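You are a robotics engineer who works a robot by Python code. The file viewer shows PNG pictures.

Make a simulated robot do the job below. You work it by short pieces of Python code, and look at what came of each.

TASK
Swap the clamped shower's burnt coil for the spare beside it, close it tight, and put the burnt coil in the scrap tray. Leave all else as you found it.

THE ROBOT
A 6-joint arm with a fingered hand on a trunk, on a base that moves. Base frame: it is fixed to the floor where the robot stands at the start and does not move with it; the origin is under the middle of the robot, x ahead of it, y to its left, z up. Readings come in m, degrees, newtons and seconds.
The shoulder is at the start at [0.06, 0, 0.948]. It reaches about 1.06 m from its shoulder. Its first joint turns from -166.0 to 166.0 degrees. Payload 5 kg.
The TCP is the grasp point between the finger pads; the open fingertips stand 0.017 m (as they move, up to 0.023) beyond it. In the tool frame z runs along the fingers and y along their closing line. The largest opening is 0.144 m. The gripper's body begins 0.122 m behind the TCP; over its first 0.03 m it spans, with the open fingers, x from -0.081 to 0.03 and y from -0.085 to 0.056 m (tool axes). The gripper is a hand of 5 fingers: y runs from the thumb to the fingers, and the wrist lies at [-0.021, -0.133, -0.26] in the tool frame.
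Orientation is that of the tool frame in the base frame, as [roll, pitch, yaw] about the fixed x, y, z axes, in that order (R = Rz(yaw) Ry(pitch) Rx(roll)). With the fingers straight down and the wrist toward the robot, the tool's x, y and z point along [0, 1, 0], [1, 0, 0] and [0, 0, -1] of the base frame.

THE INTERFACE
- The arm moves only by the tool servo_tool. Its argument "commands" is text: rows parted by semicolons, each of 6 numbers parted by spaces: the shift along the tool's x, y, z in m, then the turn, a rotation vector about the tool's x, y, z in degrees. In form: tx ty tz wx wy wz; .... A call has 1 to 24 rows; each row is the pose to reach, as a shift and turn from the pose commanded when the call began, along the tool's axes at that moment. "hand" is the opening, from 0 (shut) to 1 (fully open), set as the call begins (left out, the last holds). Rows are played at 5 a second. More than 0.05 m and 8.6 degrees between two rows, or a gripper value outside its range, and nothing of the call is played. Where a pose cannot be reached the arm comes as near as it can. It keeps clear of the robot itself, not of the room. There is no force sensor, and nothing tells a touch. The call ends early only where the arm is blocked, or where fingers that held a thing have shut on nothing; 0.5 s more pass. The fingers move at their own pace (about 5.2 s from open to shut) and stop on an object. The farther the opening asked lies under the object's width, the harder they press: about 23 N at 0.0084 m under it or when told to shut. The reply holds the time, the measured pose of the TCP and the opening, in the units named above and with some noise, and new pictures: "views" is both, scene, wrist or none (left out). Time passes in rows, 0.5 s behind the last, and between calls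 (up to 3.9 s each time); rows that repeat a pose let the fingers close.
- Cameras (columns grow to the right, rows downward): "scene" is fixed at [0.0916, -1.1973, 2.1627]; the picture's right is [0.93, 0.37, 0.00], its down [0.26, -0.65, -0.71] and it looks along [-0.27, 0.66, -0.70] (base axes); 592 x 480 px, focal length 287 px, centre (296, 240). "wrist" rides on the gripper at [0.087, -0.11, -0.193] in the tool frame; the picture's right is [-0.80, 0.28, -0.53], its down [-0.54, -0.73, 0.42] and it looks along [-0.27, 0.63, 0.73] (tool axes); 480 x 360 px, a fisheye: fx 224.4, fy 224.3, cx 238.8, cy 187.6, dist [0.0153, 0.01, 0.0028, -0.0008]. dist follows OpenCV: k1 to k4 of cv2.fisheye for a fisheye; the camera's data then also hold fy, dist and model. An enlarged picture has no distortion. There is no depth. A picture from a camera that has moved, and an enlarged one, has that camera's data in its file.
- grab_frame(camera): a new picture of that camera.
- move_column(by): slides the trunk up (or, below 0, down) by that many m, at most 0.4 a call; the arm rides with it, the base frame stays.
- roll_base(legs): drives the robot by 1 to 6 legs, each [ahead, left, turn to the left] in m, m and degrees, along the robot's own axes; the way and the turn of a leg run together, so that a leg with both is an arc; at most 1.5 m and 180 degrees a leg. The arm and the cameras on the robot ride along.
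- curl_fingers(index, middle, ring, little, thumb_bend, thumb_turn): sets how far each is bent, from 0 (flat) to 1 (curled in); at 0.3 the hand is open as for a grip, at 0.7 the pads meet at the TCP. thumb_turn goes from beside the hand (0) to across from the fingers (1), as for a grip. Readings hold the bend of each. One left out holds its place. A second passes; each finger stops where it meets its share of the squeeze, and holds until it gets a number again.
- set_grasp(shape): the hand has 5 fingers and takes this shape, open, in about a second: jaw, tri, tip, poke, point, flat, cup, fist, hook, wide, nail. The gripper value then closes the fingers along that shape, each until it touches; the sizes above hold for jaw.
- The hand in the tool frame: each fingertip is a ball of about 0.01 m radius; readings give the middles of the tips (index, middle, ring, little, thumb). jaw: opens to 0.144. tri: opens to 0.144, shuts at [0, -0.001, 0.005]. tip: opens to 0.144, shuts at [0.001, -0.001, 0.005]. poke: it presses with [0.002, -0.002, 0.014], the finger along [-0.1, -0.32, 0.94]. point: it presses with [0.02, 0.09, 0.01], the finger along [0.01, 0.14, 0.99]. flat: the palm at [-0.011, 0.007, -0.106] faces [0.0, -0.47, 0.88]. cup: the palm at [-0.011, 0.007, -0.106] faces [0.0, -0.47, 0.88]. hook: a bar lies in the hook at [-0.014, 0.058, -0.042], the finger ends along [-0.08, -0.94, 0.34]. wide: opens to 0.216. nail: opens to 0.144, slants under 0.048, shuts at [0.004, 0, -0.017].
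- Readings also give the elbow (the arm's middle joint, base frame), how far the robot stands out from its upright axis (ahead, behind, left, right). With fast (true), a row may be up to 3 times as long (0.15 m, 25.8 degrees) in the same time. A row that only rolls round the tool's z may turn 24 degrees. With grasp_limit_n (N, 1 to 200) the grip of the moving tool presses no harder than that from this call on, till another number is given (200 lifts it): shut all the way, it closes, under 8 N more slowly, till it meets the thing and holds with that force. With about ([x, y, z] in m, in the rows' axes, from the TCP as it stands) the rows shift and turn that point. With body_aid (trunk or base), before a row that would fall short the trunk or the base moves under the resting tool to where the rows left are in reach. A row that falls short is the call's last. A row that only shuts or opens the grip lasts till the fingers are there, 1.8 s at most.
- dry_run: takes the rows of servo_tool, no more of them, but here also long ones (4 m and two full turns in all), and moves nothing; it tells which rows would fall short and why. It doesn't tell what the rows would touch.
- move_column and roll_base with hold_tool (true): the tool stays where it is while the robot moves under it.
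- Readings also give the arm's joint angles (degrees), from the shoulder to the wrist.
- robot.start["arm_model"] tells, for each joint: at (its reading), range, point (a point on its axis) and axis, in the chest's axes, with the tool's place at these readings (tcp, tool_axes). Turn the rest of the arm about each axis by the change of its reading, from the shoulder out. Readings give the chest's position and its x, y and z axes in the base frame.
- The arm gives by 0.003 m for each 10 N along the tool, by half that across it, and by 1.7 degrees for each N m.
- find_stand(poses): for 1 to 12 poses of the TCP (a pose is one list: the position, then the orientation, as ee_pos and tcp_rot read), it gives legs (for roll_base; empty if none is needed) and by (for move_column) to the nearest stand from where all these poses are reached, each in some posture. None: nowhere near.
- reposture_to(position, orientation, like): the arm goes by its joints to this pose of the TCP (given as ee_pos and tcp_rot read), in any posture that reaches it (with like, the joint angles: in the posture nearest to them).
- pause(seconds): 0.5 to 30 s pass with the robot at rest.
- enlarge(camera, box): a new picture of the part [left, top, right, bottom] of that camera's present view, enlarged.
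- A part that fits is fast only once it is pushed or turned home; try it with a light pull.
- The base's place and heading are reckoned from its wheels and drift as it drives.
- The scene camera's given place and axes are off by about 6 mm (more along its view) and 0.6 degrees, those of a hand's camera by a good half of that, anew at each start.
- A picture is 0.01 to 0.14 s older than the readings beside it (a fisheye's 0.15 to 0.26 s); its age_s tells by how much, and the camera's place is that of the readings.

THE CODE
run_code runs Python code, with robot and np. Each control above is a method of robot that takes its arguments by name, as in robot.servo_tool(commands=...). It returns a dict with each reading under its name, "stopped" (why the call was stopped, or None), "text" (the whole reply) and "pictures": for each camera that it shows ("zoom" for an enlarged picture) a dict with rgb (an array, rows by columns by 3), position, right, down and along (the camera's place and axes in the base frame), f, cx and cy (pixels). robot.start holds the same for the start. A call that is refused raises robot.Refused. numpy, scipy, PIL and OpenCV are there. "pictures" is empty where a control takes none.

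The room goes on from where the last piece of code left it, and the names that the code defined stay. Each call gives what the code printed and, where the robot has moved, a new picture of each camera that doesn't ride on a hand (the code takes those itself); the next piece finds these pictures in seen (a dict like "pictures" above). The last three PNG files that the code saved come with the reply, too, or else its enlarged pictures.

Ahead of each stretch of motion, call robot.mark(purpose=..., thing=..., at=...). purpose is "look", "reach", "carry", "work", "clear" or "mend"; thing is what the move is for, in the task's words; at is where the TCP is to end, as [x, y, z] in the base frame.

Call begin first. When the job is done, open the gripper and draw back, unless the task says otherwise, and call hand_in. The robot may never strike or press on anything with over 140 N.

Request:
begin()

```text
The code runs in /workdir/runs/start0.
clock: 0.0
ee_pos: [0.0602, 0.5803, 1.1429]
tcp_rot: [179.9, 0.1, 90.0]
gripper_width: 0.1437
shape: jaw
bend: [0.3, 0.3, 0.3, 0.3, 0.3, 0.97]
fingertips: [[0.0091, 0.0816, 0.0056], [-0.0163, 0.0818, 0.0052], [-0.0395, 0.0827, 0.0006], [-0.0615, 0.0802, -0.0257], [0.0, -0.0831, 0.0032]]
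joint angles: [-103.4, 26.1, 0.0, 47.1, -96.7, 145.0, 32.5]
elbow: [0.0151, 0.1873, 1.2479]
trunk travel left (down, up): [-0.357, 0.233]
robot x, y, heading: [0.0039, -0.0005, -0.1]
stands out: [0.319, 0.319, 0.686, 0.319]
chest position: [-0.0019, 0.0011, 0.9486]
chest axes: [[1.0, 0.0, 0.0006], [0.0, 1.0, -0.002], [-0.0006, 0.002, 1.0]]
at 0 s; pictures: scene
```

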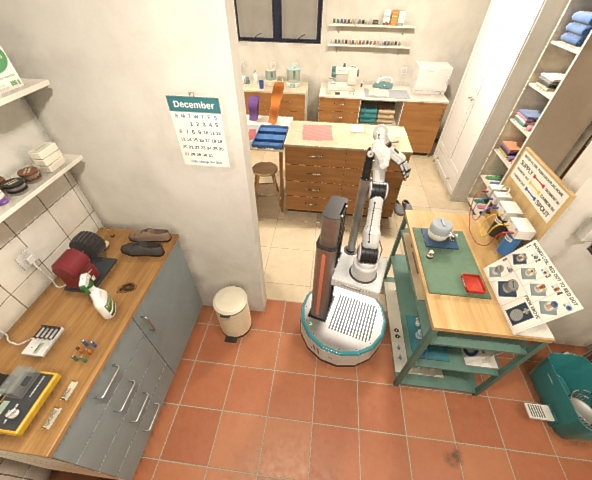

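```python
print(robot.start.keys())
print(robot.start['arm_model'])
for k,v in robot.start['pictures']['scene'].items():
    if k!='rgb': print(k,v)
from PIL import Image
a=robot.enlarge(camera='scene',box=[400,200,500,300])
b=robot.enlarge(camera='scene',box=[480,235,590,340])
c=robot.enlarge(camera='scene',box=[460,135,590,260])
print(a['text'])
for k,v in a['pictures']['zoom'].items():
    print(k, v.shape if k=='rgb' else v)
```

```text
dict_keys(['stopped', 'text', 'clock', 'ee_pos', 'tcp_rot', 'gripper_width', 'shape', 'bend', 'fingertips', 'joint angles', 'elbow', 'trunk travel left (down, up)', 'robot x, y, heading', 'stands out', 'chest position', 'chest axes', 'pictures', 'arm_model'])
{'at': [-103.39, 26.09, 0.0, 47.09, -96.69, 144.96, 32.48], 'range': [[-164.0, 164.0], [-84.0, 118.0], [0.0, 0.0], [2.0, 147.0], [-164.0, 164.0], [-164.0, 164.0], [-172.0, 172.0]], 'point': [[0.0605, -0.0016, -0.1714], [0.0606, -0.0019, 0.0002], [0.0499, 0.0433, 0.0956], [0.0166, 0.183, 0.3011], [-0.0098, 0.294, 0.3768], [-0.0716, 0.5537, 0.4581], [-0.0295, 0.5538, 0.4022]], 'axis': [[-0.0006, 0.002, -1.0], [-0.9728, -0.2315, 0.0001], [0.0, 0.0, 0.0], [-0.9728, -0.2315, 0.0001], [-0.2214, 0.9306, 0.2915], [-0.0708, 0.7327, -0.6769], [0.6013, 0.0026, -0.7991]], 'slides': [False, False, False, False, False, False, False], 'tcp': [0.0616, 0.5758, 0.1979], 'tool_axes': [[0.0, 1.0, 0.0032], [1.0, 0.0, -0.0007], [-0.0007, 0.0032, -1.0]]}
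position [ 0.0916 -1.1973  2.1627]
right [0.9275 0.3738 0.    ]
down [ 0.2625 -0.6512 -0.7121]
along [-0.2662  0.6605 -0.7021]
f 287.4
cx 296.0
cy 240.0
age_s 0.041
4.80 times; it has an f, cx and cy of its own
position [ 0.0916 -1.1973  2.1627]
right [0.9275 0.3738 0.    ]
down [ 0.2625 -0.6512 -0.7121]
along [-0.2662  0.6605 -0.7021]
f 1379.6
cx -443.2
cy 192.0
age_s 0.041
rgb (480, 592, 3)
at 0 s; pictures: 002_zoom.png, 003_zoom.png, 004_zoom.png
```

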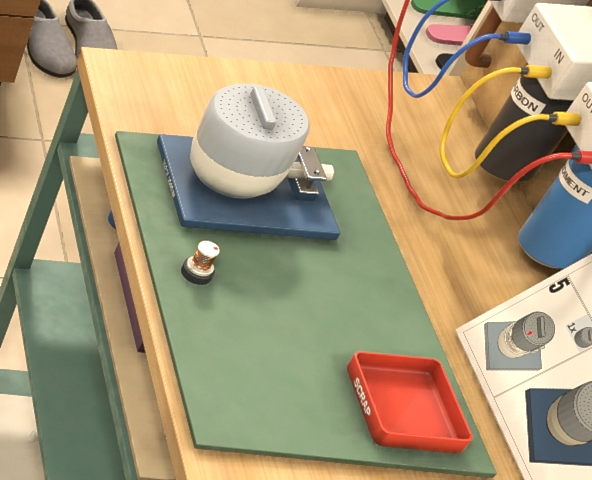

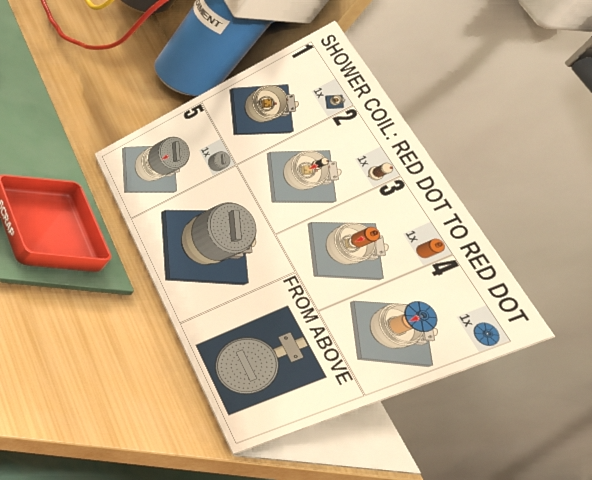

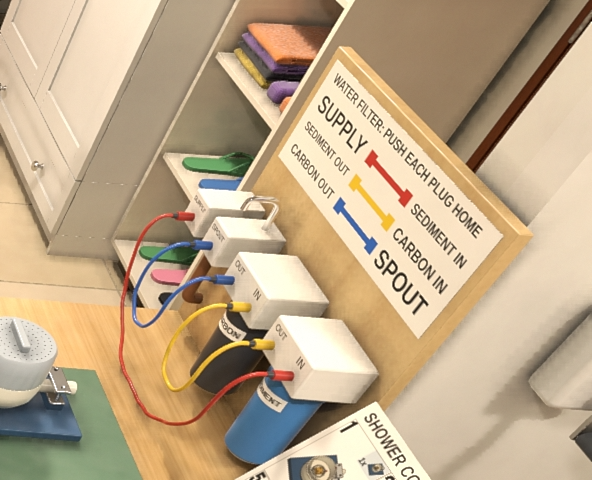

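```python
import cv2
def zoom(box,cam='scene'):
    return robot.enlarge(camera=cam,box=box)['pictures']['zoom']
def save(name,rgb,s=1):
    if s!=1: rgb=cv2.resize(rgb,None,fx=s,fy=s,interpolation=cv2.INTER_CUBIC)
    Image.fromarray(rgb).save(name)
def avgzoom(box,n=4,cam='scene'):
    ps=[zoom(box,cam) for i in range(n)]
    p=dict(ps[0]); p['rgb']=np.mean([q['rgb'].astype(float) for q in ps],0).round().astype(np.uint8); return p
p1=avgzoom([510,245,570,293]); p2=avgzoom([525,272,585,320]); p3=avgzoom([480,255,540,303])
print(p1['f'],p1['rgb'].shape)
for i,p in enumerate([p1,p2,p3]):
    save(f'c{i}.png',np.rot90(p['rgb']).copy(),2)
```

```text
2835.8 (480, 592, 3)
at 0 s; pictures: c0.png, c1.png, c2.png
```

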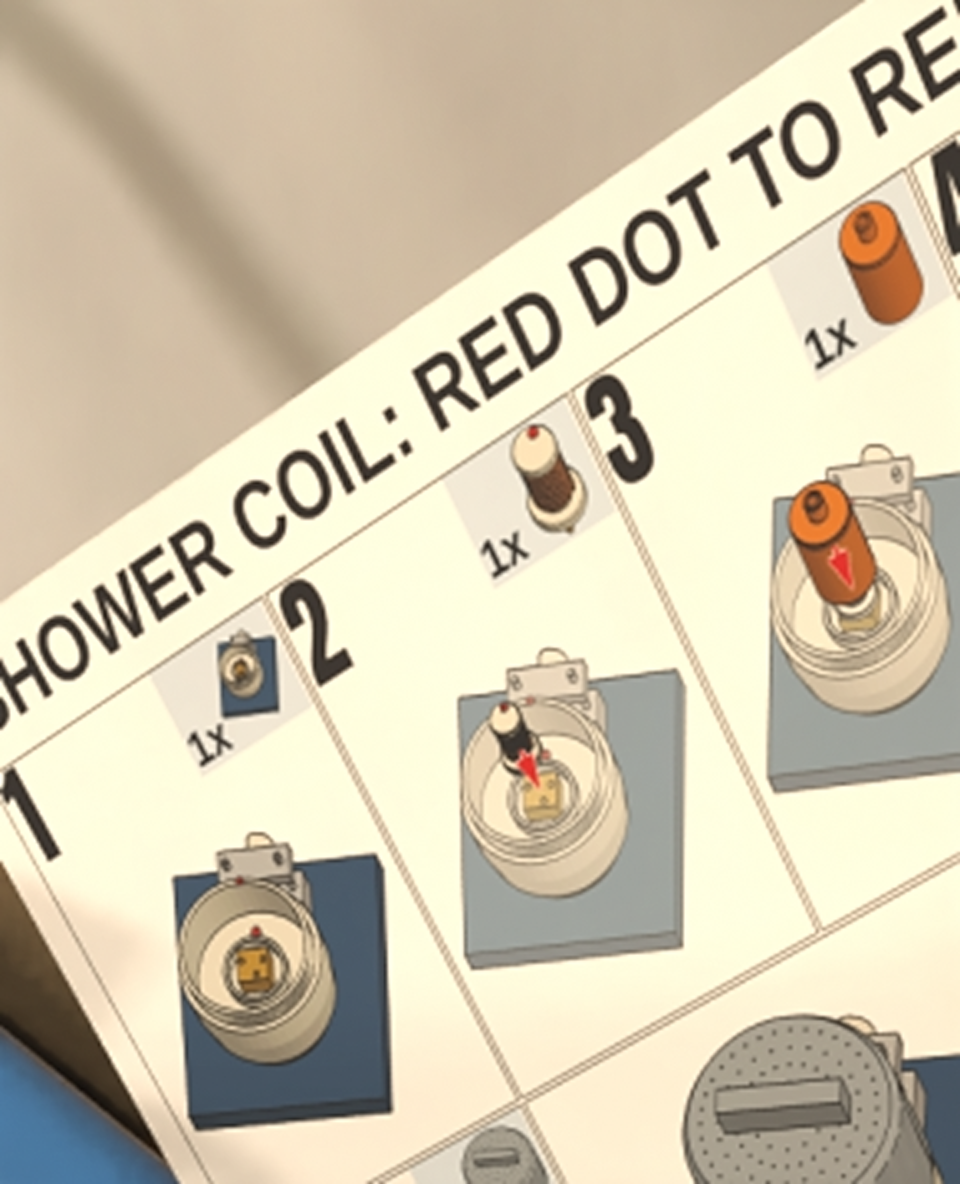

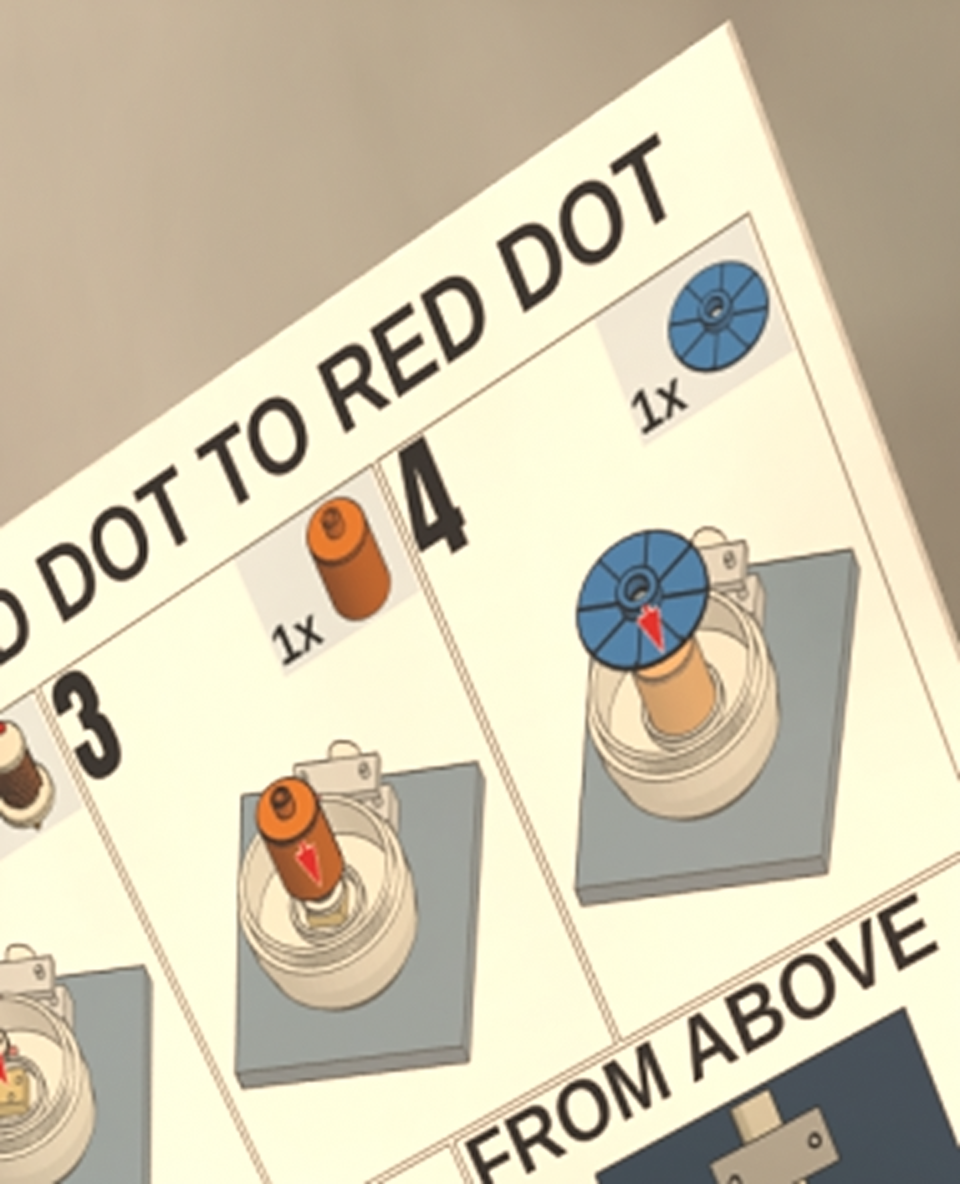

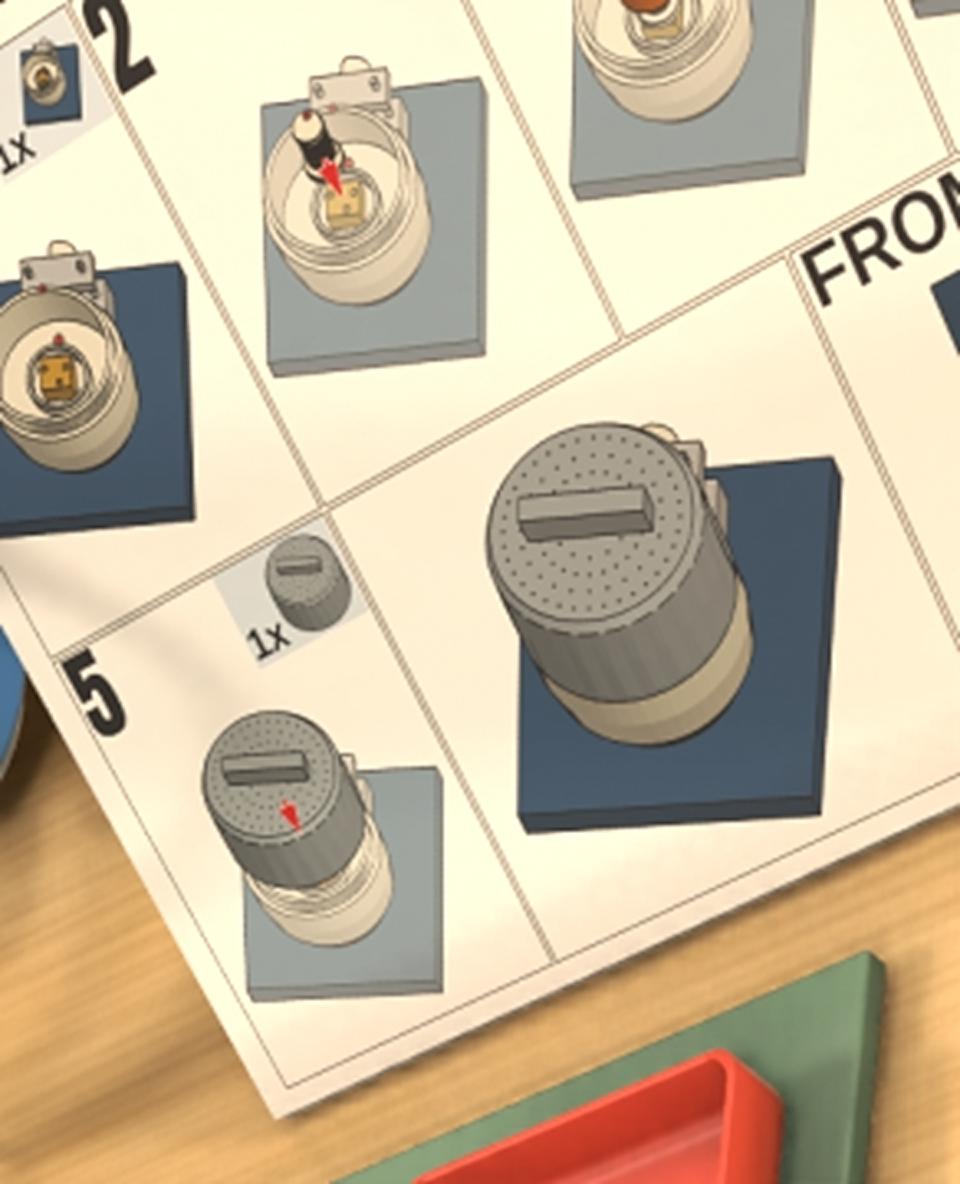

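```python
pA=avgzoom([418,212,468,252.5]); pB=avgzoom([418,244,442,264])
save('a.png',pA['rgb'],2); save('b.png',pB['rgb'],2)
w=robot.grab_frame(camera='wrist'); print(w['text'])
for k,v in w['pictures']['wrist'].items():
    print(k, v.shape if k=='rgb' else v)
save('w.png',w['pictures']['wrist']['rgb'],2)
for p in (pA,pB): print(p['f'],p['cx'],p['cy'])
```

```text
taken
position [-0.0483  0.668   1.3368]
right [ 0.2824 -0.7964  0.5347]
down [-0.7254 -0.5421 -0.4243]
along [ 0.6278 -0.2679 -0.7308]
f 224.4
cx 238.8
cy 187.6
fy 224.3
dist [ 0.0153  0.01    0.0028 -0.0008]
model fisheye
age_s 0.247
rgb (360, 480, 3)
3403.0 -1444.5 331.8
4598.6 -1848.0 16.0
at 0 s; pictures: a.png, b.png, w.png
```

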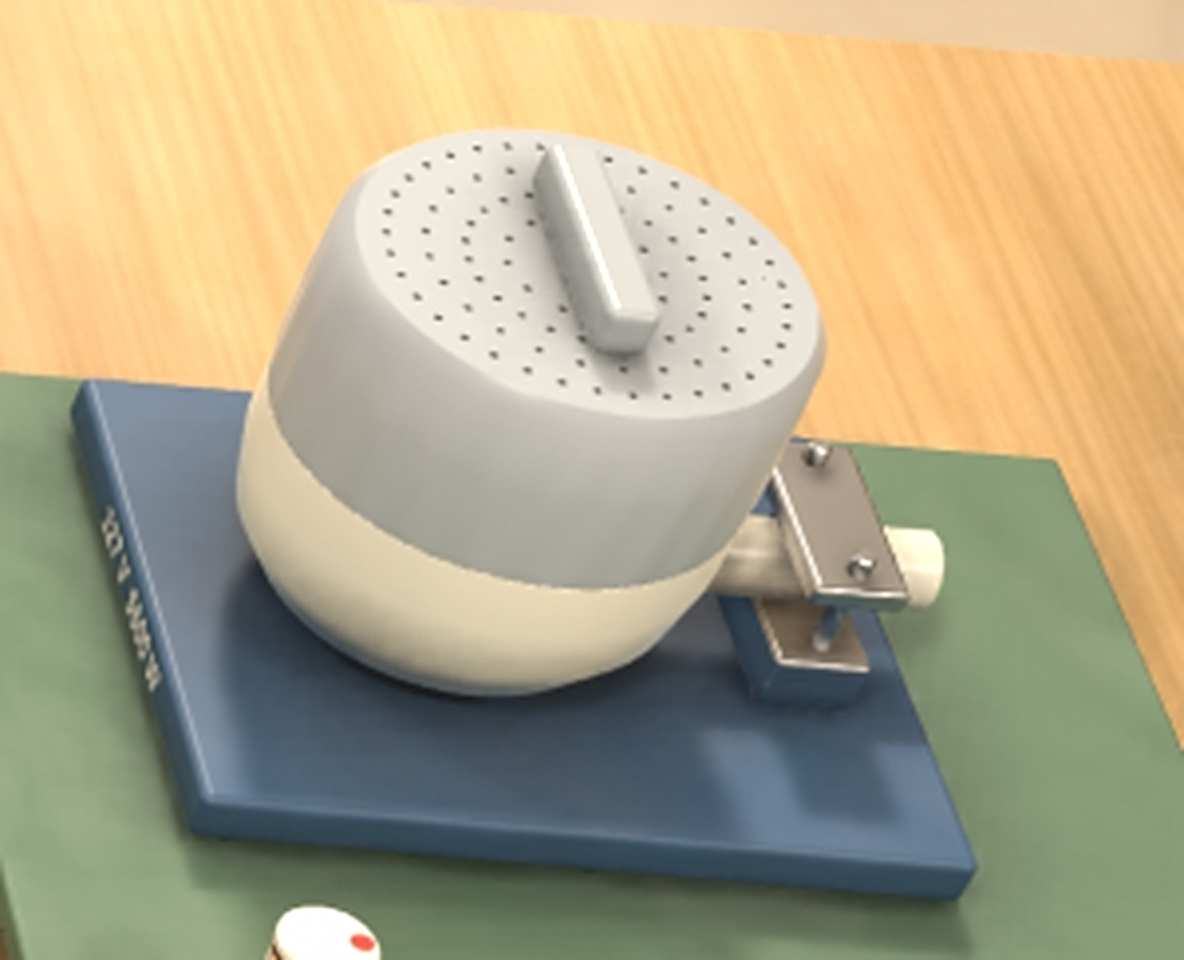

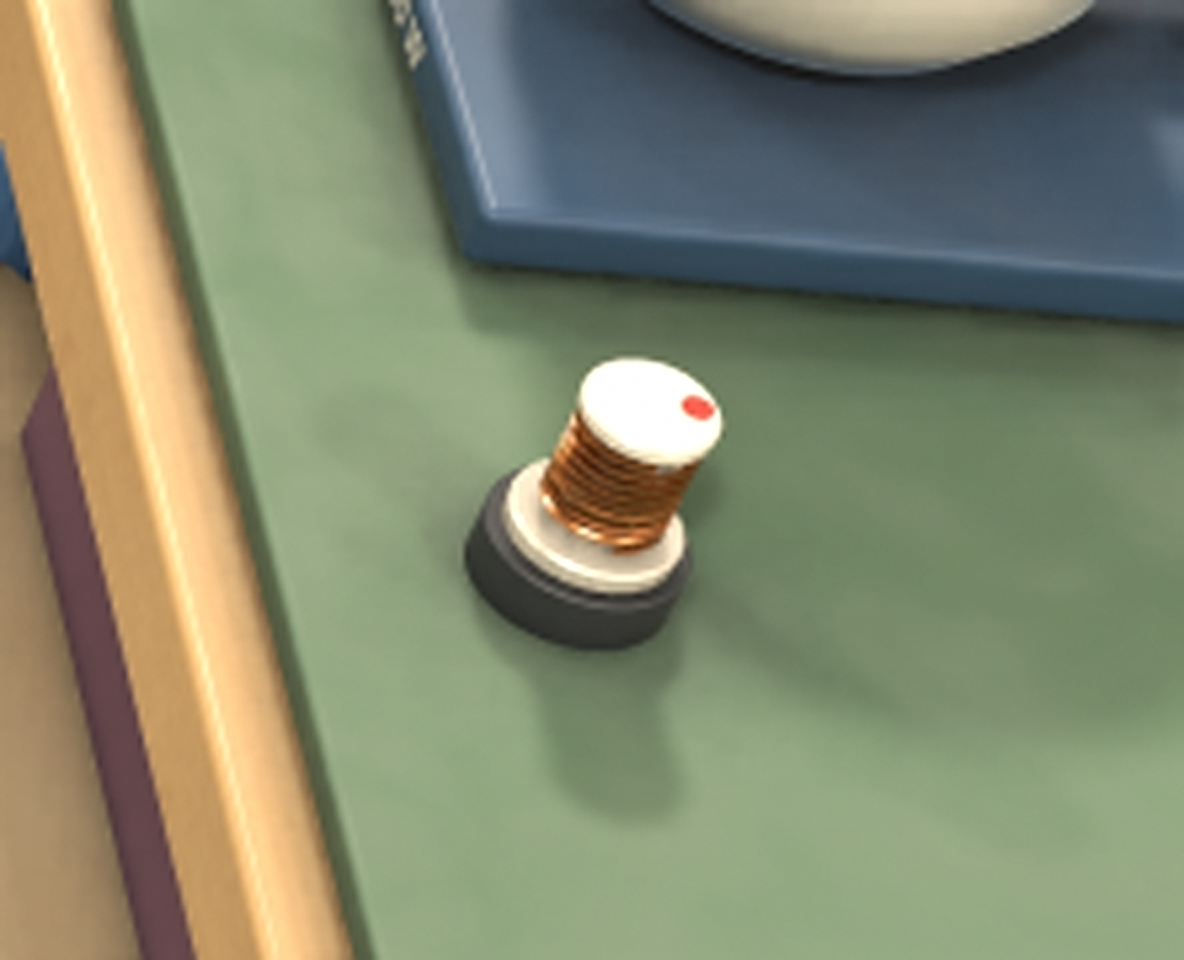

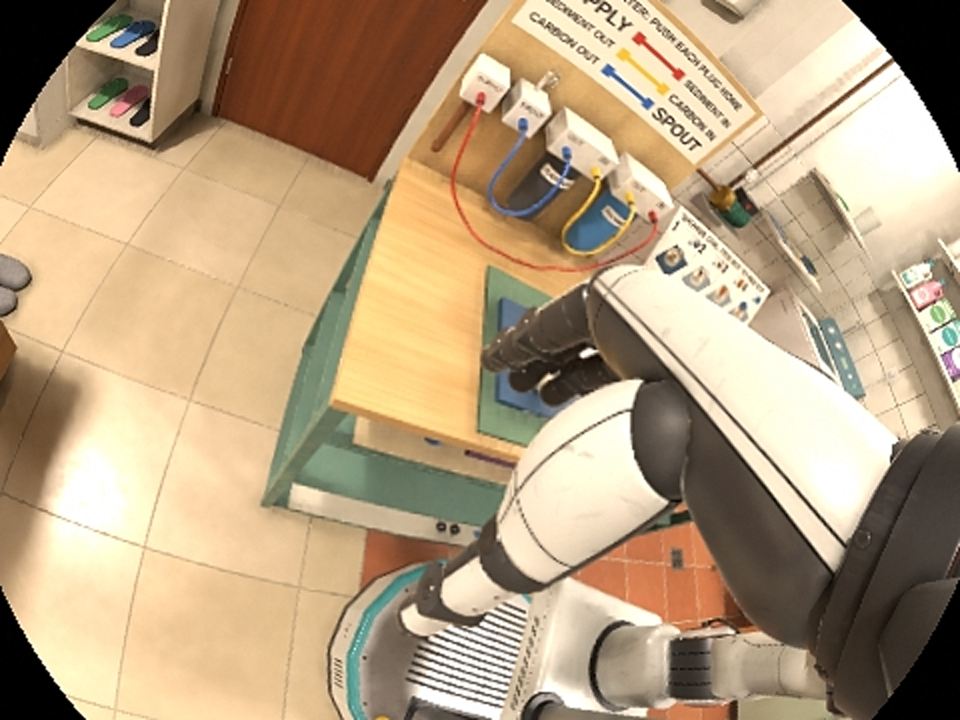

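```python
pW=avgzoom([205,110,325,230],cam='wrist')
print({k:(v.shape if k=='rgb' else v) for k,v in pW.items()})
save('w.png',pW['rgb'],2)
pS=avgzoom([400,205,510,302])
print({k:(v.shape if k=='rgb' else v) for k,v in pS.items()})
save('s.png',pS['rgb'],2)
pW2=avgzoom([140,60,300,230],cam='wrist')
save('w2.png',pW2['rgb'],2)
print({k:(v.shape if k=='rgb' else v) for k,v in pW2.items()})
```

```text
{'position': array([-0.0483,  0.668 ,  1.3368]), 'right': array([ 0.2824, -0.7964,  0.5347]), 'down': array([-0.7254, -0.5421, -0.4243]), 'along': array([ 0.6278, -0.2679, -0.7308]), 'f': 829.0, 'cx': 131.2, 'cy': 313.3, 'age_s': 0.247, 'rgb': (480, 480, 3)}
{'position': array([ 0.0916, -1.1973,  2.1627]), 'right': array([0.9275, 0.3738, 0.    ]), 'down': array([ 0.2625, -0.6512, -0.7121]), 'along': array([-0.2662,  0.6605, -0.7021]), 'f': 1422.2, 'cx': -490.8, 'cy': 173.2, 'age_s': 0.041, 'rgb': (480, 592, 3)}
{'position': array([-0.0483,  0.668 ,  1.3368]), 'right': array([ 0.2824, -0.7964,  0.5347]), 'down': array([-0.7254, -0.5421, -0.4243]), 'along': array([ 0.6278, -0.2679, -0.7308]), 'f': 541.8, 'cx': 298.2, 'cy': 369.4, 'age_s': 0.247, 'rgb': (480, 480, 3)}
at 0 s; pictures: w.png, s.png, w2.png
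```

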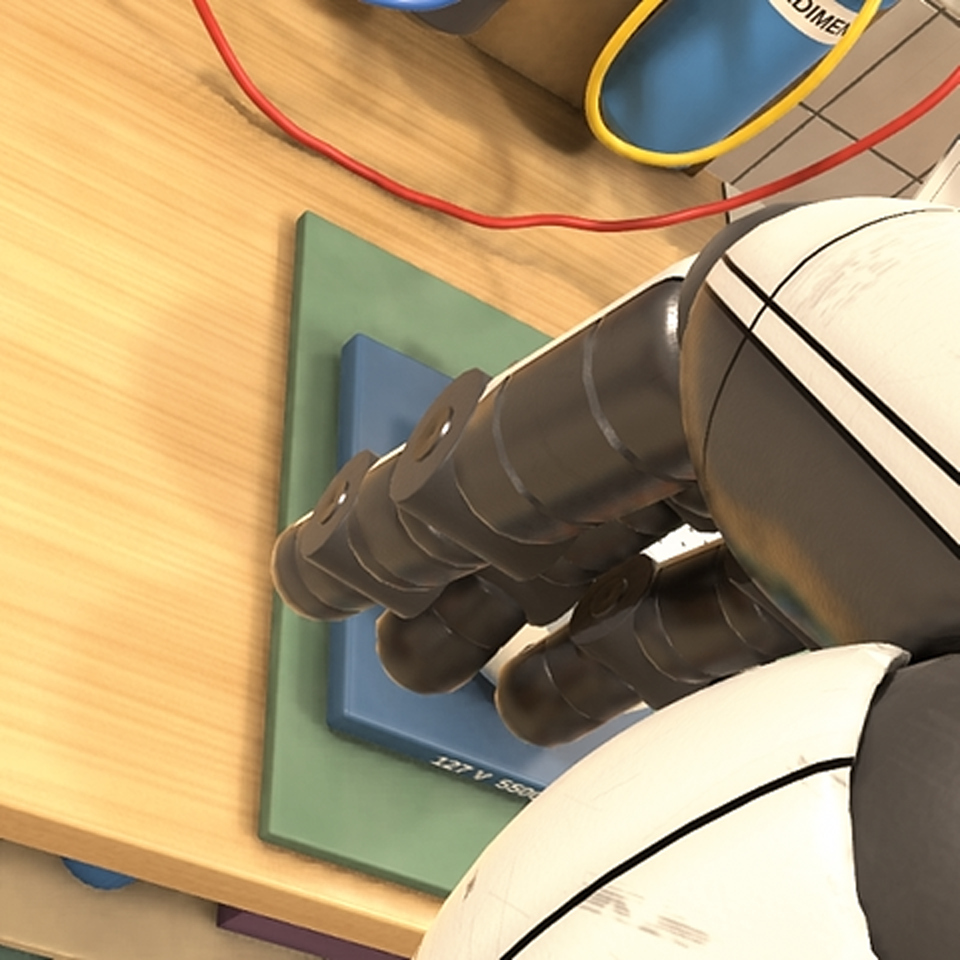

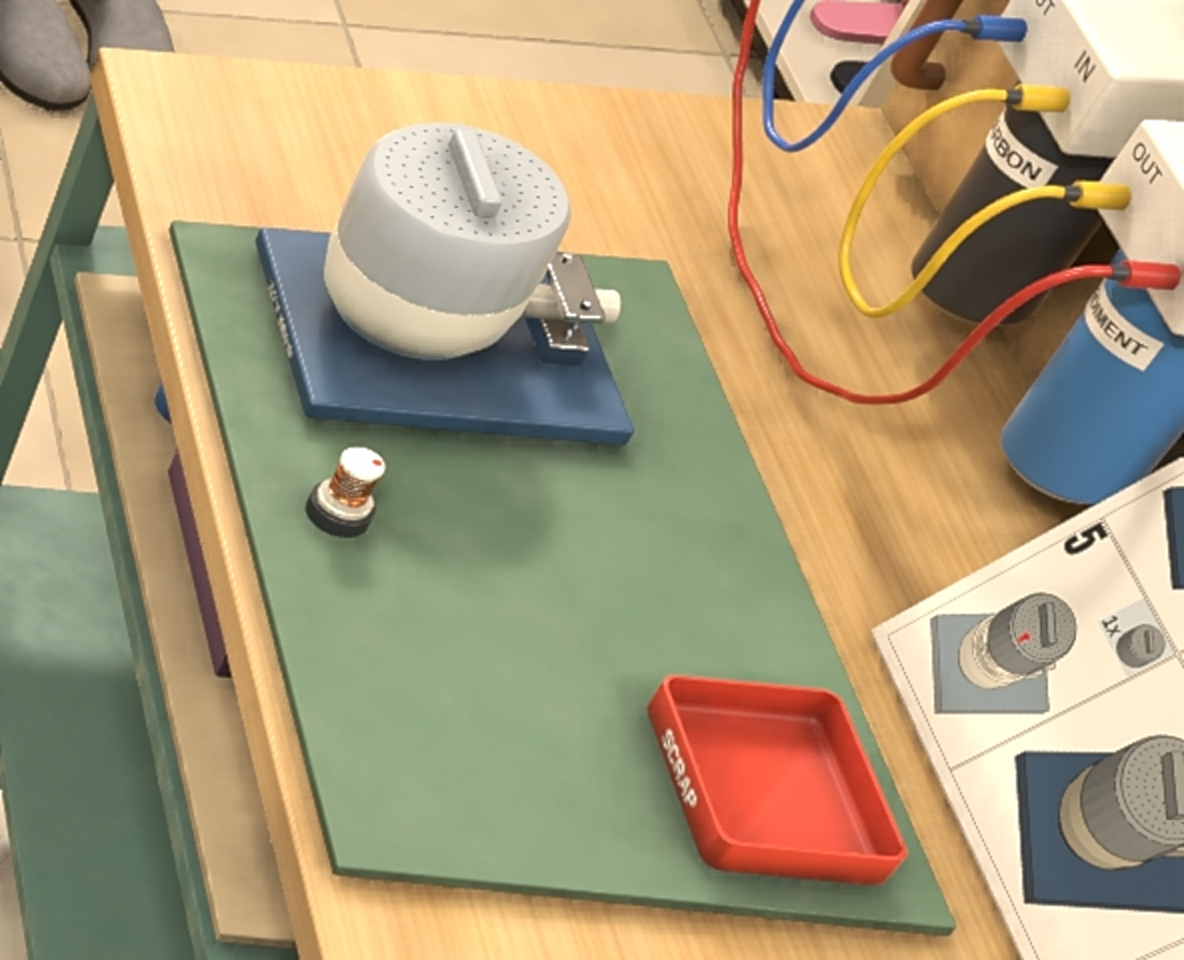

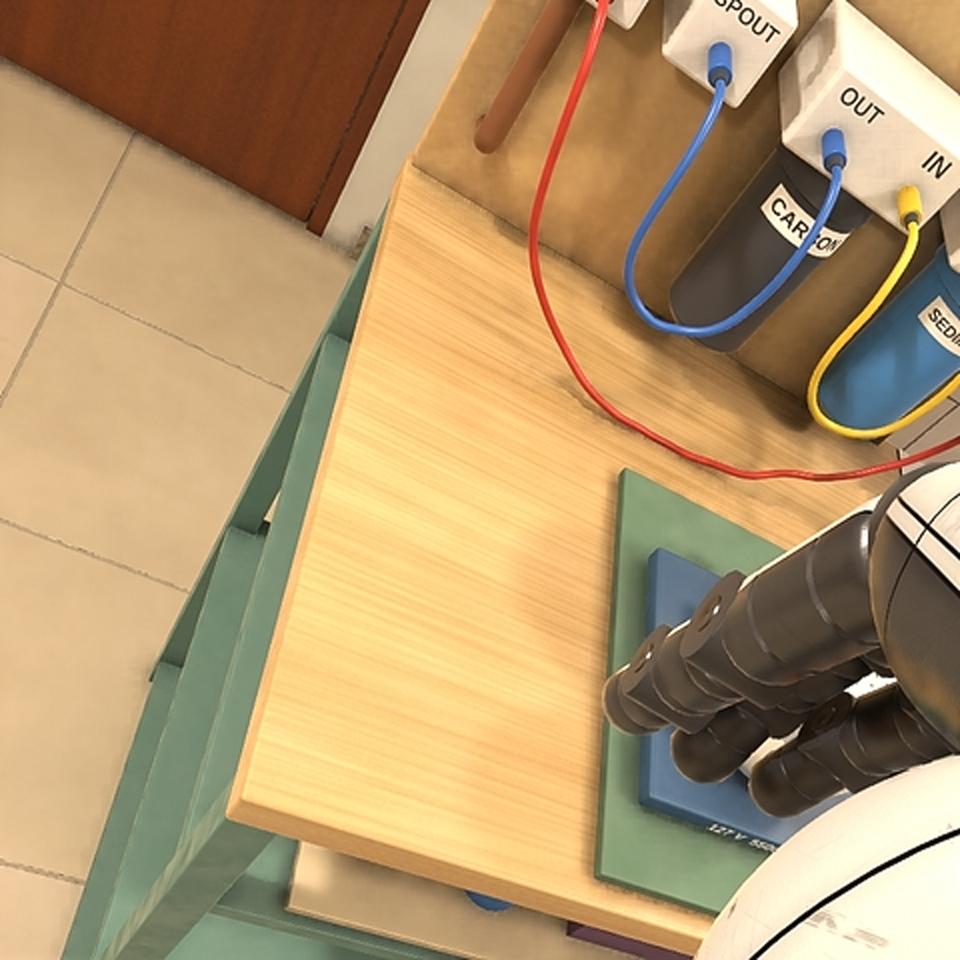

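```python
from scipy.spatial.transform import Rotation as Rot
from scipy.optimize import least_squares
np.set_printoptions(precision=4,suppress=True,linewidth=150)
def ray(p,u,v,s=1):
    u=(u+0.5)/s-0.5 if s!=1 else u; v=(v+0.5)/s-0.5 if s!=1 else v
    if p.get('model')=='fisheye':
        K=np.array([[p['f'],0,p['cx']],[0,p['fy'],p['cy']],[0,0,1.]])
        x,y=cv2.fisheye.undistortPoints(np.array([[[u,v]]],float),K,np.array(p['dist'],float))[0,0]
    else:
        x=(u-p['cx'])/p['f']; y=(v-p['cy'])/p['f']
    d=np.array(p['along'])+x*np.array(p['right'])+y*np.array(p['down'])
    return np.array(p['position'],float),d/np.linalg.norm(d)
def proj(p,X,s=1):
    X=np.atleast_2d(np.array(X,float))-np.array(p['position'])
    c=np.stack([X@np.array(p['right']),X@np.array(p['down']),X@np.array(p['along'])],1)
    if p.get('model')=='fisheye':
        r=np.hypot(c[:,0],c[:,1]); th=np.arctan2(r,c[:,2]); k=p['dist']
        td=th*(1+k[0]*th**2+k[1]*th**4+k[2]*th**6+k[3]*th**8)
        uv=np.stack([p['f']*td*c[:,0]/r+p['cx'],p['fy']*td*c[:,1]/r+p['cy']],1)
    else:
        uv=np.stack([p['f']*c[:,0]/c[:,2]+p['cx'],p['f']*c[:,1]/c[:,2]+p['cy']],1)
    return (uv+0.5)*s-0.5
def tri(rays):
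    A=np.zeros((3,3));b=np.zeros(3)
    for o,d in rays:
        M=np.eye(3)-np.outer(d,d);A+=M;b+=M@o
    X=np.linalg.solve(A,b)
    return X,[float(np.linalg.norm(np.cross(X-o,d))) for o,d in rays]
def onz(r,z):
    o,d=r; return o+d*(z-o[2])/d[2]
print('mat NL',tri([ray(pS,175,222,2),ray(pW,263,832,2)]))
print('mat FL',tri([ray(pS,667,262,2),ray(pW,306,211,2)]))
print('plate NL',tri([ray(pS,264,229,2),ray(pW,344,712,2)]))
print('table NL',tri([ray(pS,103,48,2),ray(pW2,242,799,2)]))
print('blue plug',tri([ray(pS,975,28,2),ray(pW2,836,163,2)]))
print('yellow plug',tri([ray(pS,1017,97,2),ray(pW2,912,218,2)]))
```

```text
mat NL (array([0.2882, 0.4572, 0.8442]), [0.0016978958016576607, 0.0016978958016577578])
mat FL (array([0.6051, 0.5441, 0.8441]), [0.003952423024637239, 0.003952423024636978])
plate NL (array([0.3429, 0.4496, 0.8631]), [0.0024402104874253925, 0.0024402104874254944])
table NL (array([0.2186, 0.6479, 0.8348]), [0.0006231760755145337, 0.0006231760755143388])
blue plug (array([0.699 , 0.5583, 1.0641]), [0.003904475066437252, 0.0039044750664373315])
yellow plug (array([0.7174, 0.4934, 1.0643]), [0.004204910148557974, 0.004204910148558069])
at 0 s; pictures: none, as the robot has not moved
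```

```python
zm=0.844
for n,(u,v) in dict(NL=(175,222),FL=(667,262),NR=(336,867),FR=(953,925)).items(): print('mat',n,onz(ray(pS,u,v,2),zm))
for n,(u,v) in dict(NL=(88,381),NR=(209,797),FR=(975,863)).items(): print('plate',n,onz(ray(pA,u,v,2),0.86))
print('plate NR bottom',onz(ray(pA,192,832,2),zm),onz(ray(pA,958,897,2),zm))
for n,(u,v) in dict(NL=(665,677),FL=(835,688),NR=(725,842),FR=(910,857)).items(): print('tray',n,onz(ray(pS,u,v,2),zm+0.03))
print('tray bottom',onz(ray(pS,706,869,2),zm),onz(ray(pS,890,884,2),zm))
print('spare base', onz(ray(pB,575,570,2),zm))
for z in (0.89,0.9,0.91,0.92): print('spare top',onz(ray(pB,651,410,2),z),onz(ray(pB,698,407,2),z))
for z in (0.96,0.97,0.98,0.99,1.0,1.01): print('cap top',onz(ray(pA,588,271,2),z), 'bar',onz(ray(pA,577,148,2),z+.016),onz(ray(pA,637,315,2),z+.016))
# hole ring
ring=[(477,148),(508,146),(450,155),(427,164),(408,178),(395,193),(388,212),(387,232),(391,253),(401,274),(417,296),(438,317),(464,337),(494,355),(527,370),(562,382),(598,391),(633,396),(667,396),(698,393),(726,387),(750,376),(768,362),(781,345),(788,326),(788,305),(782,284),(770,262),(753,240),(731,220),(705,201),(675,184),(643,170),(609,159)]
def fitcirc(P):
    P=np.array(P)[:,:2]; A=np.c_[2*P,np.ones(len(P))]; s=np.linalg.lstsq(A,(P**2).sum(1),rcond=None)[0]
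    r=np.sqrt(s[2]+s[0]**2+s[1]**2); return s[:2],r,np.std(np.linalg.norm(P-s[:2],axis=1))
print(fitcirc([onz(ray(pA,u,v,2),0.985) for u,v in ring]))
edge=[(268,400),(290,447),(330,490),(400,540),(480,573),(560,587),(640,585),(700,568)]
for z in (0.90,0.91,0.92,0.93): print(z,fitcirc([onz(ray(pA,u,v,2),z) for u,v in edge]))
print('bar corners',[onz(ray(pA,u,v,2),1.0) for u,v in [(553,147),(597,147),(616,312),(657,314)]])
print('bar bottom',[onz(ray(pA,u,v,2),.985) for u,v in [(594,348),(642,351)]])
```

```text
mat NL [0.2867 0.456  0.844 ]
mat FL [0.6017 0.5391 0.844 ]
mat NR [ 0.4263 -0.0652  0.844 ]
mat FR [0.7422 0.0209 0.844 ]
plate NL [0.3405 0.4513 0.86  ]
plate NR [0.3846 0.2908 0.86  ]
plate FR [0.5745 0.341  0.86  ]
plate NR bottom [0.3849 0.2936 0.844 ] [0.5762 0.3447 0.844 ]
tray NL [0.5859 0.1185 0.874 ]
tray FL [0.6766 0.1463 0.874 ]
tray NR [0.6155 0.0061 0.874 ]
tray FR [0.709  0.0331 0.874 ]
tray bottom [0.6175 0.0104 0.844 ] [0.7119 0.0376 0.844 ]
spare base [0.4104 0.2141 0.844 ]
spare top [0.4099 0.213  0.89  ] [0.4181 0.2172 0.89  ]
spare top [0.4074 0.202  0.9   ] [0.4155 0.2061 0.9   ]
spare top [0.4049 0.1909 0.91  ] [0.413 0.195 0.91 ]
spare top [0.4024 0.1798 0.92  ] [0.4104 0.1839 0.92  ]
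cap top [0.4417 0.4204 0.96  ] bar [0.4325 0.451  0.976 ] [0.4496 0.3851 0.976 ]
cap top [0.4388 0.407  0.97  ] bar [0.4296 0.4371 0.986 ] [0.4466 0.3718 0.986 ]
cap top [0.4359 0.3935 0.98  ] bar [0.4267 0.4232 0.996 ] [0.4436 0.3585 0.996 ]
cap top [0.433  0.3801 0.99  ] bar [0.4239 0.4094 1.006 ] [0.4405 0.3451 1.006 ]
cap top [0.4301 0.3666 1.    ] bar [0.421  0.3955 1.016 ] [0.4375 0.3318 1.016 ]
cap top [0.4271 0.3532 1.01  ] bar [0.4181 0.3816 1.026 ] [0.4345 0.3185 1.026 ]
(array([0.4339, 0.3876]), np.float64(0.04956286148142893), np.float64(0.0002392589478028978))
0.9 (array([0.4418, 0.4238]), np.float64(0.06335189421472802), np.float64(0.00032139293385889634))
0.91 (array([0.4391, 0.411 ]), np.float64(0.0628501765128658), np.float64(0.0003188476504672517))
0.92 (array([0.4363, 0.3981]), np.float64(0.06234845881099492), np.float64(0.00031630236707564817))
0.93 (array([0.4335, 0.3853]), np.float64(0.06184674110913022), np.float64(0.00031375708368412274))
bar corners [array([0.4197, 0.4158, 1.    ]), array([0.4305, 0.4201, 1.    ]), array([0.4373, 0.3524, 1.    ]), array([0.4471, 0.3555, 1.    ])]
bar bottom [array([0.437 , 0.3553, 0.985 ]), array([0.4485, 0.3587, 0.985 ])]
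at 0 s; pictures: none, as the robot has not moved
```

```python
AM=robot.start['arm_model']
q0=np.array(AM['at']); PT=np.array(AM['point']); AX=np.array(AM['axis']); RG=np.array(AM['range'])
JI=[0,1,3,4,5,6]
tcp0=np.array(AM['tcp']); R0=np.array(AM['tool_axes']).T
chest0=np.array(robot.start['chest position']); Rc0=np.array(robot.start['chest axes']).T
def rodr(a,t):
    a=a/np.linalg.norm(a); K=np.array([[0,-a[2],a[1]],[a[2],0,-a[0]],[-a[1],a[0],0]]); return np.eye(3)+np.sin(t)*K+(1-np.cos(t))*K@K
def fk(q,dz=0,pts=False):
    R=np.eye(3);t=np.zeros(3);P=[]
    for i in JI:
        P.append(R@PT[i]+t)
        Ri=rodr(AX[i],np.radians(q[i]-q0[i])); t=t+R@(PT[i]-Ri@PT[i]); R=R@Ri
    c=chest0+[0,0,dz]
    p=c+Rc0@(R@tcp0+t); Rt=Rc0@R@R0
    if pts: return p,Rt,[c+Rc0@x for x in P]
    return p,Rt
def jac(q,dz=0):
    R=np.eye(3);t=np.zeros(3);P=[];A=[]
    for i in JI:
        P.append(R@PT[i]+t);A.append(R@AX[i])
        Ri=rodr(AX[i],np.radians(q[i]-q0[i])); t=t+R@(PT[i]-Ri@PT[i]); R=R@Ri
    p=R@tcp0+t
    return np.array([np.r_[Rc0@np.cross(a,p-x),Rc0@a] for a,x in zip(A,P)]).T
def ik(p,R,q,dz=0,it=60):
    q=np.array(q,float)
    for k in range(it):
        pp,RR=fk(q,dz); e=np.r_[p-pp,0.3*Rot.from_matrix(R@RR.T).as_rotvec()]
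        if np.linalg.norm(e)<1e-5: break
        J=jac(q,dz); J[3:]*=0.3
        d=np.linalg.solve(J.T@J+1e-5*np.eye(6),J.T@e); m=np.abs(d).max()
        if m>0.3: d*=0.3/m
        q[JI]+=np.degrees(d); q=np.clip(q,RG[:,0],RG[:,1])
    J=jac(q,dz); J[3:]*=0.3
    return q,np.linalg.norm(e),np.linalg.svd(J)[1][-1]
def Ryaw(yaw): return Rot.from_euler('xyz',[180,0,yaw],degrees=True).as_matrix()
print(fk(q0))
C=np.array([0.435,0.39,1.0])
for dz in (-0.2,-0.1,0,0.1,0.2):
    q=q0.copy(); ps=np.array(robot.start['ee_pos'])+[0,0,dz]
    for s in np.linspace(0,1,15): q,e,sv=ik(ps+(C-ps)*s,Ryaw(90),q,dz)
    print('dz',dz,q.round(),round(e,4))
    for sg in (1,-1):
        qq=q.copy()
        for y in range(90,90+sg*360,sg*5):
            qq,e,sv=ik(C,Ryaw(y),qq,dz)
            if e>1e-3: print('   fail',y,qq.round());break
            if dz==0 and y%15==0: print('  ',y,qq.round(),round(sv,3))
```

```text
(array([0.0596, 0.5773, 1.1454]), array([[-0.    ,  1.    , -0.0001],
       [ 1.    , -0.    ,  0.0012],
       [ 0.0012, -0.0001, -1.    ]]))
dz -0.2 [-57.   4.   0.  69. -63. 104.  21.] 0.0
   fail 220 [ -32.   34.    0.   25.  -33.  164. -151.]
   fail 45 [ -60.   25.    0.   40. -118.  164.    9.]
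dz -0.1 [-57.  -1.   0.  88. -57.  87.  36.] 0.0
   fail 245 [ -35.   34.    0.   42.  -41.  164. -172.]
   fail 20 [ -51.   73.    0.    2. -164.  164. -172.]
dz 0 [-57.  -1.   0. 103. -55.  72.  49.] 0.0
   90 [-57.  -1.   0. 103. -55.  72.  49.] 0.115
   105 [-53.  -5.   0. 106. -44.  60.  35.] 0.106
   120 [-48.  -6.   0. 108. -29.  51.  13.] 0.091
   135 [-43.  -6.   0. 108. -11.  48. -15.] 0.086
   150 [-39.  -4.   0. 106.   4.  52. -44.] 0.095
   165 [-35.  -1.   0. 102.  13.  61. -69.] 0.111
   180 [-33.   4.   0.  97.  15.  73. -89.] 0.116
   195 [ -32.    9.    0.   90.   12.   86. -107.] 0.113
   210 [ -32.   15.    0.   83.    7.   99. -124.] 0.106
   225 [ -33.   21.    0.   75.   -1.  113. -141.] 0.095
   240 [ -34.   27.    0.   66.  -12.  128. -159.] 0.079
   fail 250 [ -36.   31.    0.   61.  -22.  139. -172.]
   90 [-57.  -1.   0. 103. -55.  72.  49.] 0.115
   75 [-59.   4.   0.  97. -62.  85.  59.] 0.112
   60 [-60.   9.   0.  91. -68.  99.  66.] 0.104
   45 [-60.  15.   0.  83. -73. 113.  70.] 0.093
   30 [-60.  21.   0.  75. -78. 128.  72.] 0.077
   15 [-58.  27.   0.  67. -85. 144.  71.] 0.055
   fail 0 [ -56.   33.    0.   58. -105.  164.   58.]
dz 0.1 [-57.   3.   0. 113. -57.  59.  64.] 0.0
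   fail 255 [ -36.   33.    0.   71.  -15.  124. -172.]
   fail -95 [-38.  36.   0.  66. -23. 132. 172.]
dz 0.2 [-57.  10.   0. 119. -63.  47.  82.] 0.0
   fail 260 [ -37.   39.    0.   76.  -10.  112. -172.]
   fail -90 [-39.  41.   0.  72. -18. 119. 172.]
at 0 s; pictures: none, as the robot has not moved
```

```python
for dz in (0.12,0.18):
    q=q0.copy(); ps=np.array(robot.start['ee_pos'])+[0,0,dz]
    C=np.array([0.435,0.39,0.965])
    for s in np.linspace(0,1,15): q,e,sv=ik(ps+(C-ps)*s,Ryaw(90),q,dz)
    for y in range(90,-86,-5): q,e,sv=ik(C,Ryaw(y),q,dz)
    print('dz',dz)
    for y in range(-85,256,5):
        q,e,sv=ik(C,Ryaw(y),q,dz)
        if y%20==0 or y in(-85,250): print('  ',y,q.round(),round(e,4),round(sv,3),fk(q,dz,True)[2][2].round(2),fk(q,dz,True)[2][4].round(2))
pR=avgzoom([330,110,480,300]); save('r.png',pR['rgb'],2)
```

```text
dz 0.12
   -85 [-40.  40.   0.  68. -26. 129. 167.] 0.0 0.074 [0.26 0.16 1.31] [0.57 0.42 1.23]
   -80 [-41.  41.   0.  66. -30. 133. 162.] 0.0 0.069 [0.26 0.17 1.31] [0.56 0.43 1.23]
   -60 [-45.  43.   0.  62. -46. 142. 139.] 0.0 0.055 [0.25 0.19 1.3 ] [0.54 0.48 1.23]
   -40 [-49.  43.   0.  63. -58. 144. 122.] 0.0 0.052 [0.24 0.2  1.3 ] [0.5  0.51 1.23]
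   -20 [-52.  40.   0.  68. -63. 137. 111.] 0.0 0.062 [0.22 0.2  1.31] [0.46 0.52 1.23]
   0 [-56.  35.   0.  76. -64. 125. 104.] 0.0 0.077 [0.19 0.19 1.34] [0.41 0.52 1.23]
   20 [-59.  29.   0.  85. -64. 111.  99.] 0.0 0.093 [0.17 0.18 1.36] [0.37 0.51 1.23]
   40 [-60.  22.   0.  95. -64.  95.  94.] 0.0 0.107 [0.14 0.15 1.38] [0.33 0.48 1.23]
   60 [-60.  15.   0. 105. -63.  78.  88.] 0.0 0.116 [0.12 0.11 1.4 ] [0.31 0.44 1.23]
   80 [-58.   9.   0. 113. -62.  61.  79.] 0.0 0.11 [0.11 0.08 1.41] [0.3  0.39 1.23]
   100 [-54.   4.   0. 120. -56.  43.  65.] 0.0 0.083 [0.1  0.05 1.42] [0.31 0.35 1.23]
   120 [-48.   1.   0. 123. -36.  27.  35.] 0.0 0.053 [0.09 0.03 1.42] [0.33 0.3  1.23]
   140 [-42.   2.   0. 122.   9.  23. -26.] 0.0 0.046 [0.1  0.03 1.42] [0.37 0.27 1.23]
   160 [-36.   5.   0. 118.  31.  36. -73.] 0.0 0.071 [0.12 0.04 1.42] [0.41 0.26 1.23]
   180 [ -33.   11.    0.  111.   31.   53. -100.] 0.0 0.103 [0.15 0.06 1.41] [0.46 0.26 1.23]
   200 [ -32.   17.    0.  102.   23.   70. -120.] 0.0 0.118 [0.18 0.07 1.39] [0.5  0.27 1.23]
   220 [ -32.   24.    0.   92.   13.   87. -138.] 0.0 0.113 [0.21 0.1  1.37] [0.54 0.3  1.23]
   240 [ -34.   31.    0.   82.    1.  103. -156.] 0.0 0.102 [0.24 0.12 1.35] [0.56 0.34 1.23]
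   250 [ -36.   34.    0.   78.   -6.  111. -166.] 0.0 0.095 [0.25 0.13 1.34] [0.57 0.36 1.23]
dz 0.18
   -85 [-40.  43.   0.  71. -20. 120. 171.] 0.0 0.082 [0.27 0.17 1.36] [0.57 0.42 1.23]
   -80 [-41.  44.   0.  70. -24. 122. 166.] 0.0 0.078 [0.27 0.18 1.36] [0.56 0.43 1.23]
   -60 [-45.  46.   0.  66. -38. 130. 147.] 0.0 0.068 [0.26 0.2  1.35] [0.54 0.48 1.23]
   -40 [-49.  46.   0.  67. -49. 132. 131.] 0.0 0.066 [0.24 0.21 1.35] [0.5  0.51 1.23]
   -20 [-52.  43.   0.  71. -55. 126. 119.] 0.0 0.073 [0.22 0.21 1.36] [0.46 0.52 1.23]
   0 [-56.  39.   0.  79. -58. 115. 112.] 0.0 0.085 [0.2  0.21 1.38] [0.41 0.52 1.23]
   20 [-59.  33.   0.  88. -60. 102. 106.] 0.0 0.098 [0.18 0.19 1.4 ] [0.37 0.51 1.23]
   40 [-60.  27.   0.  98. -62.  87. 101.] 0.0 0.11 [0.15 0.17 1.43] [0.33 0.48 1.23]
   60 [-60.  20.   0. 108. -63.  71.  96.] 0.0 0.115 [0.14 0.14 1.45] [0.31 0.44 1.23]
   80 [-58.  14.   0. 117. -65.  54.  89.] 0.0 0.101 [0.12 0.1  1.46] [0.3  0.39 1.23]
   100 [-54.   9.   0. 123. -64.  36.  79.] 0.0 0.07 [0.11 0.08 1.47] [0.31 0.35 1.23]
   120 [-48.   7.   0. 126. -48.  18.  53.] 0.0 0.036 [0.11 0.06 1.48] [0.33 0.3  1.23]
   140 [-42.   7.   0. 125.  22.  13. -34.] 0.0 0.027 [0.12 0.06 1.47] [0.37 0.27 1.23]
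   160 [-36.  11.   0. 121.  44.  29. -84.] 0.0 0.057 [0.14 0.06 1.47] [0.41 0.26 1.23]
   180 [ -33.   16.    0.  114.   39.   47. -107.] 0.0 0.091 [0.17 0.07 1.46] [0.46 0.26 1.23]
   200 [ -32.   22.    0.  105.   29.   64. -124.] 0.0 0.115 [0.2  0.09 1.44] [0.5  0.27 1.23]
   220 [ -32.   29.    0.   95.   17.   80. -140.] 0.0 0.114 [0.23 0.11 1.42] [0.54 0.3  1.23]
   240 [ -34.   35.    0.   85.    4.   96. -157.] 0.0 0.105 [0.25 0.13 1.4 ] [0.56 0.34 1.23]
   250 [ -36.   38.    0.   81.   -2.  103. -165.] 0.0 0.099 [0.26 0.14 1.39] [0.57 0.36 1.23]
at 0 s; pictures: r.png
```

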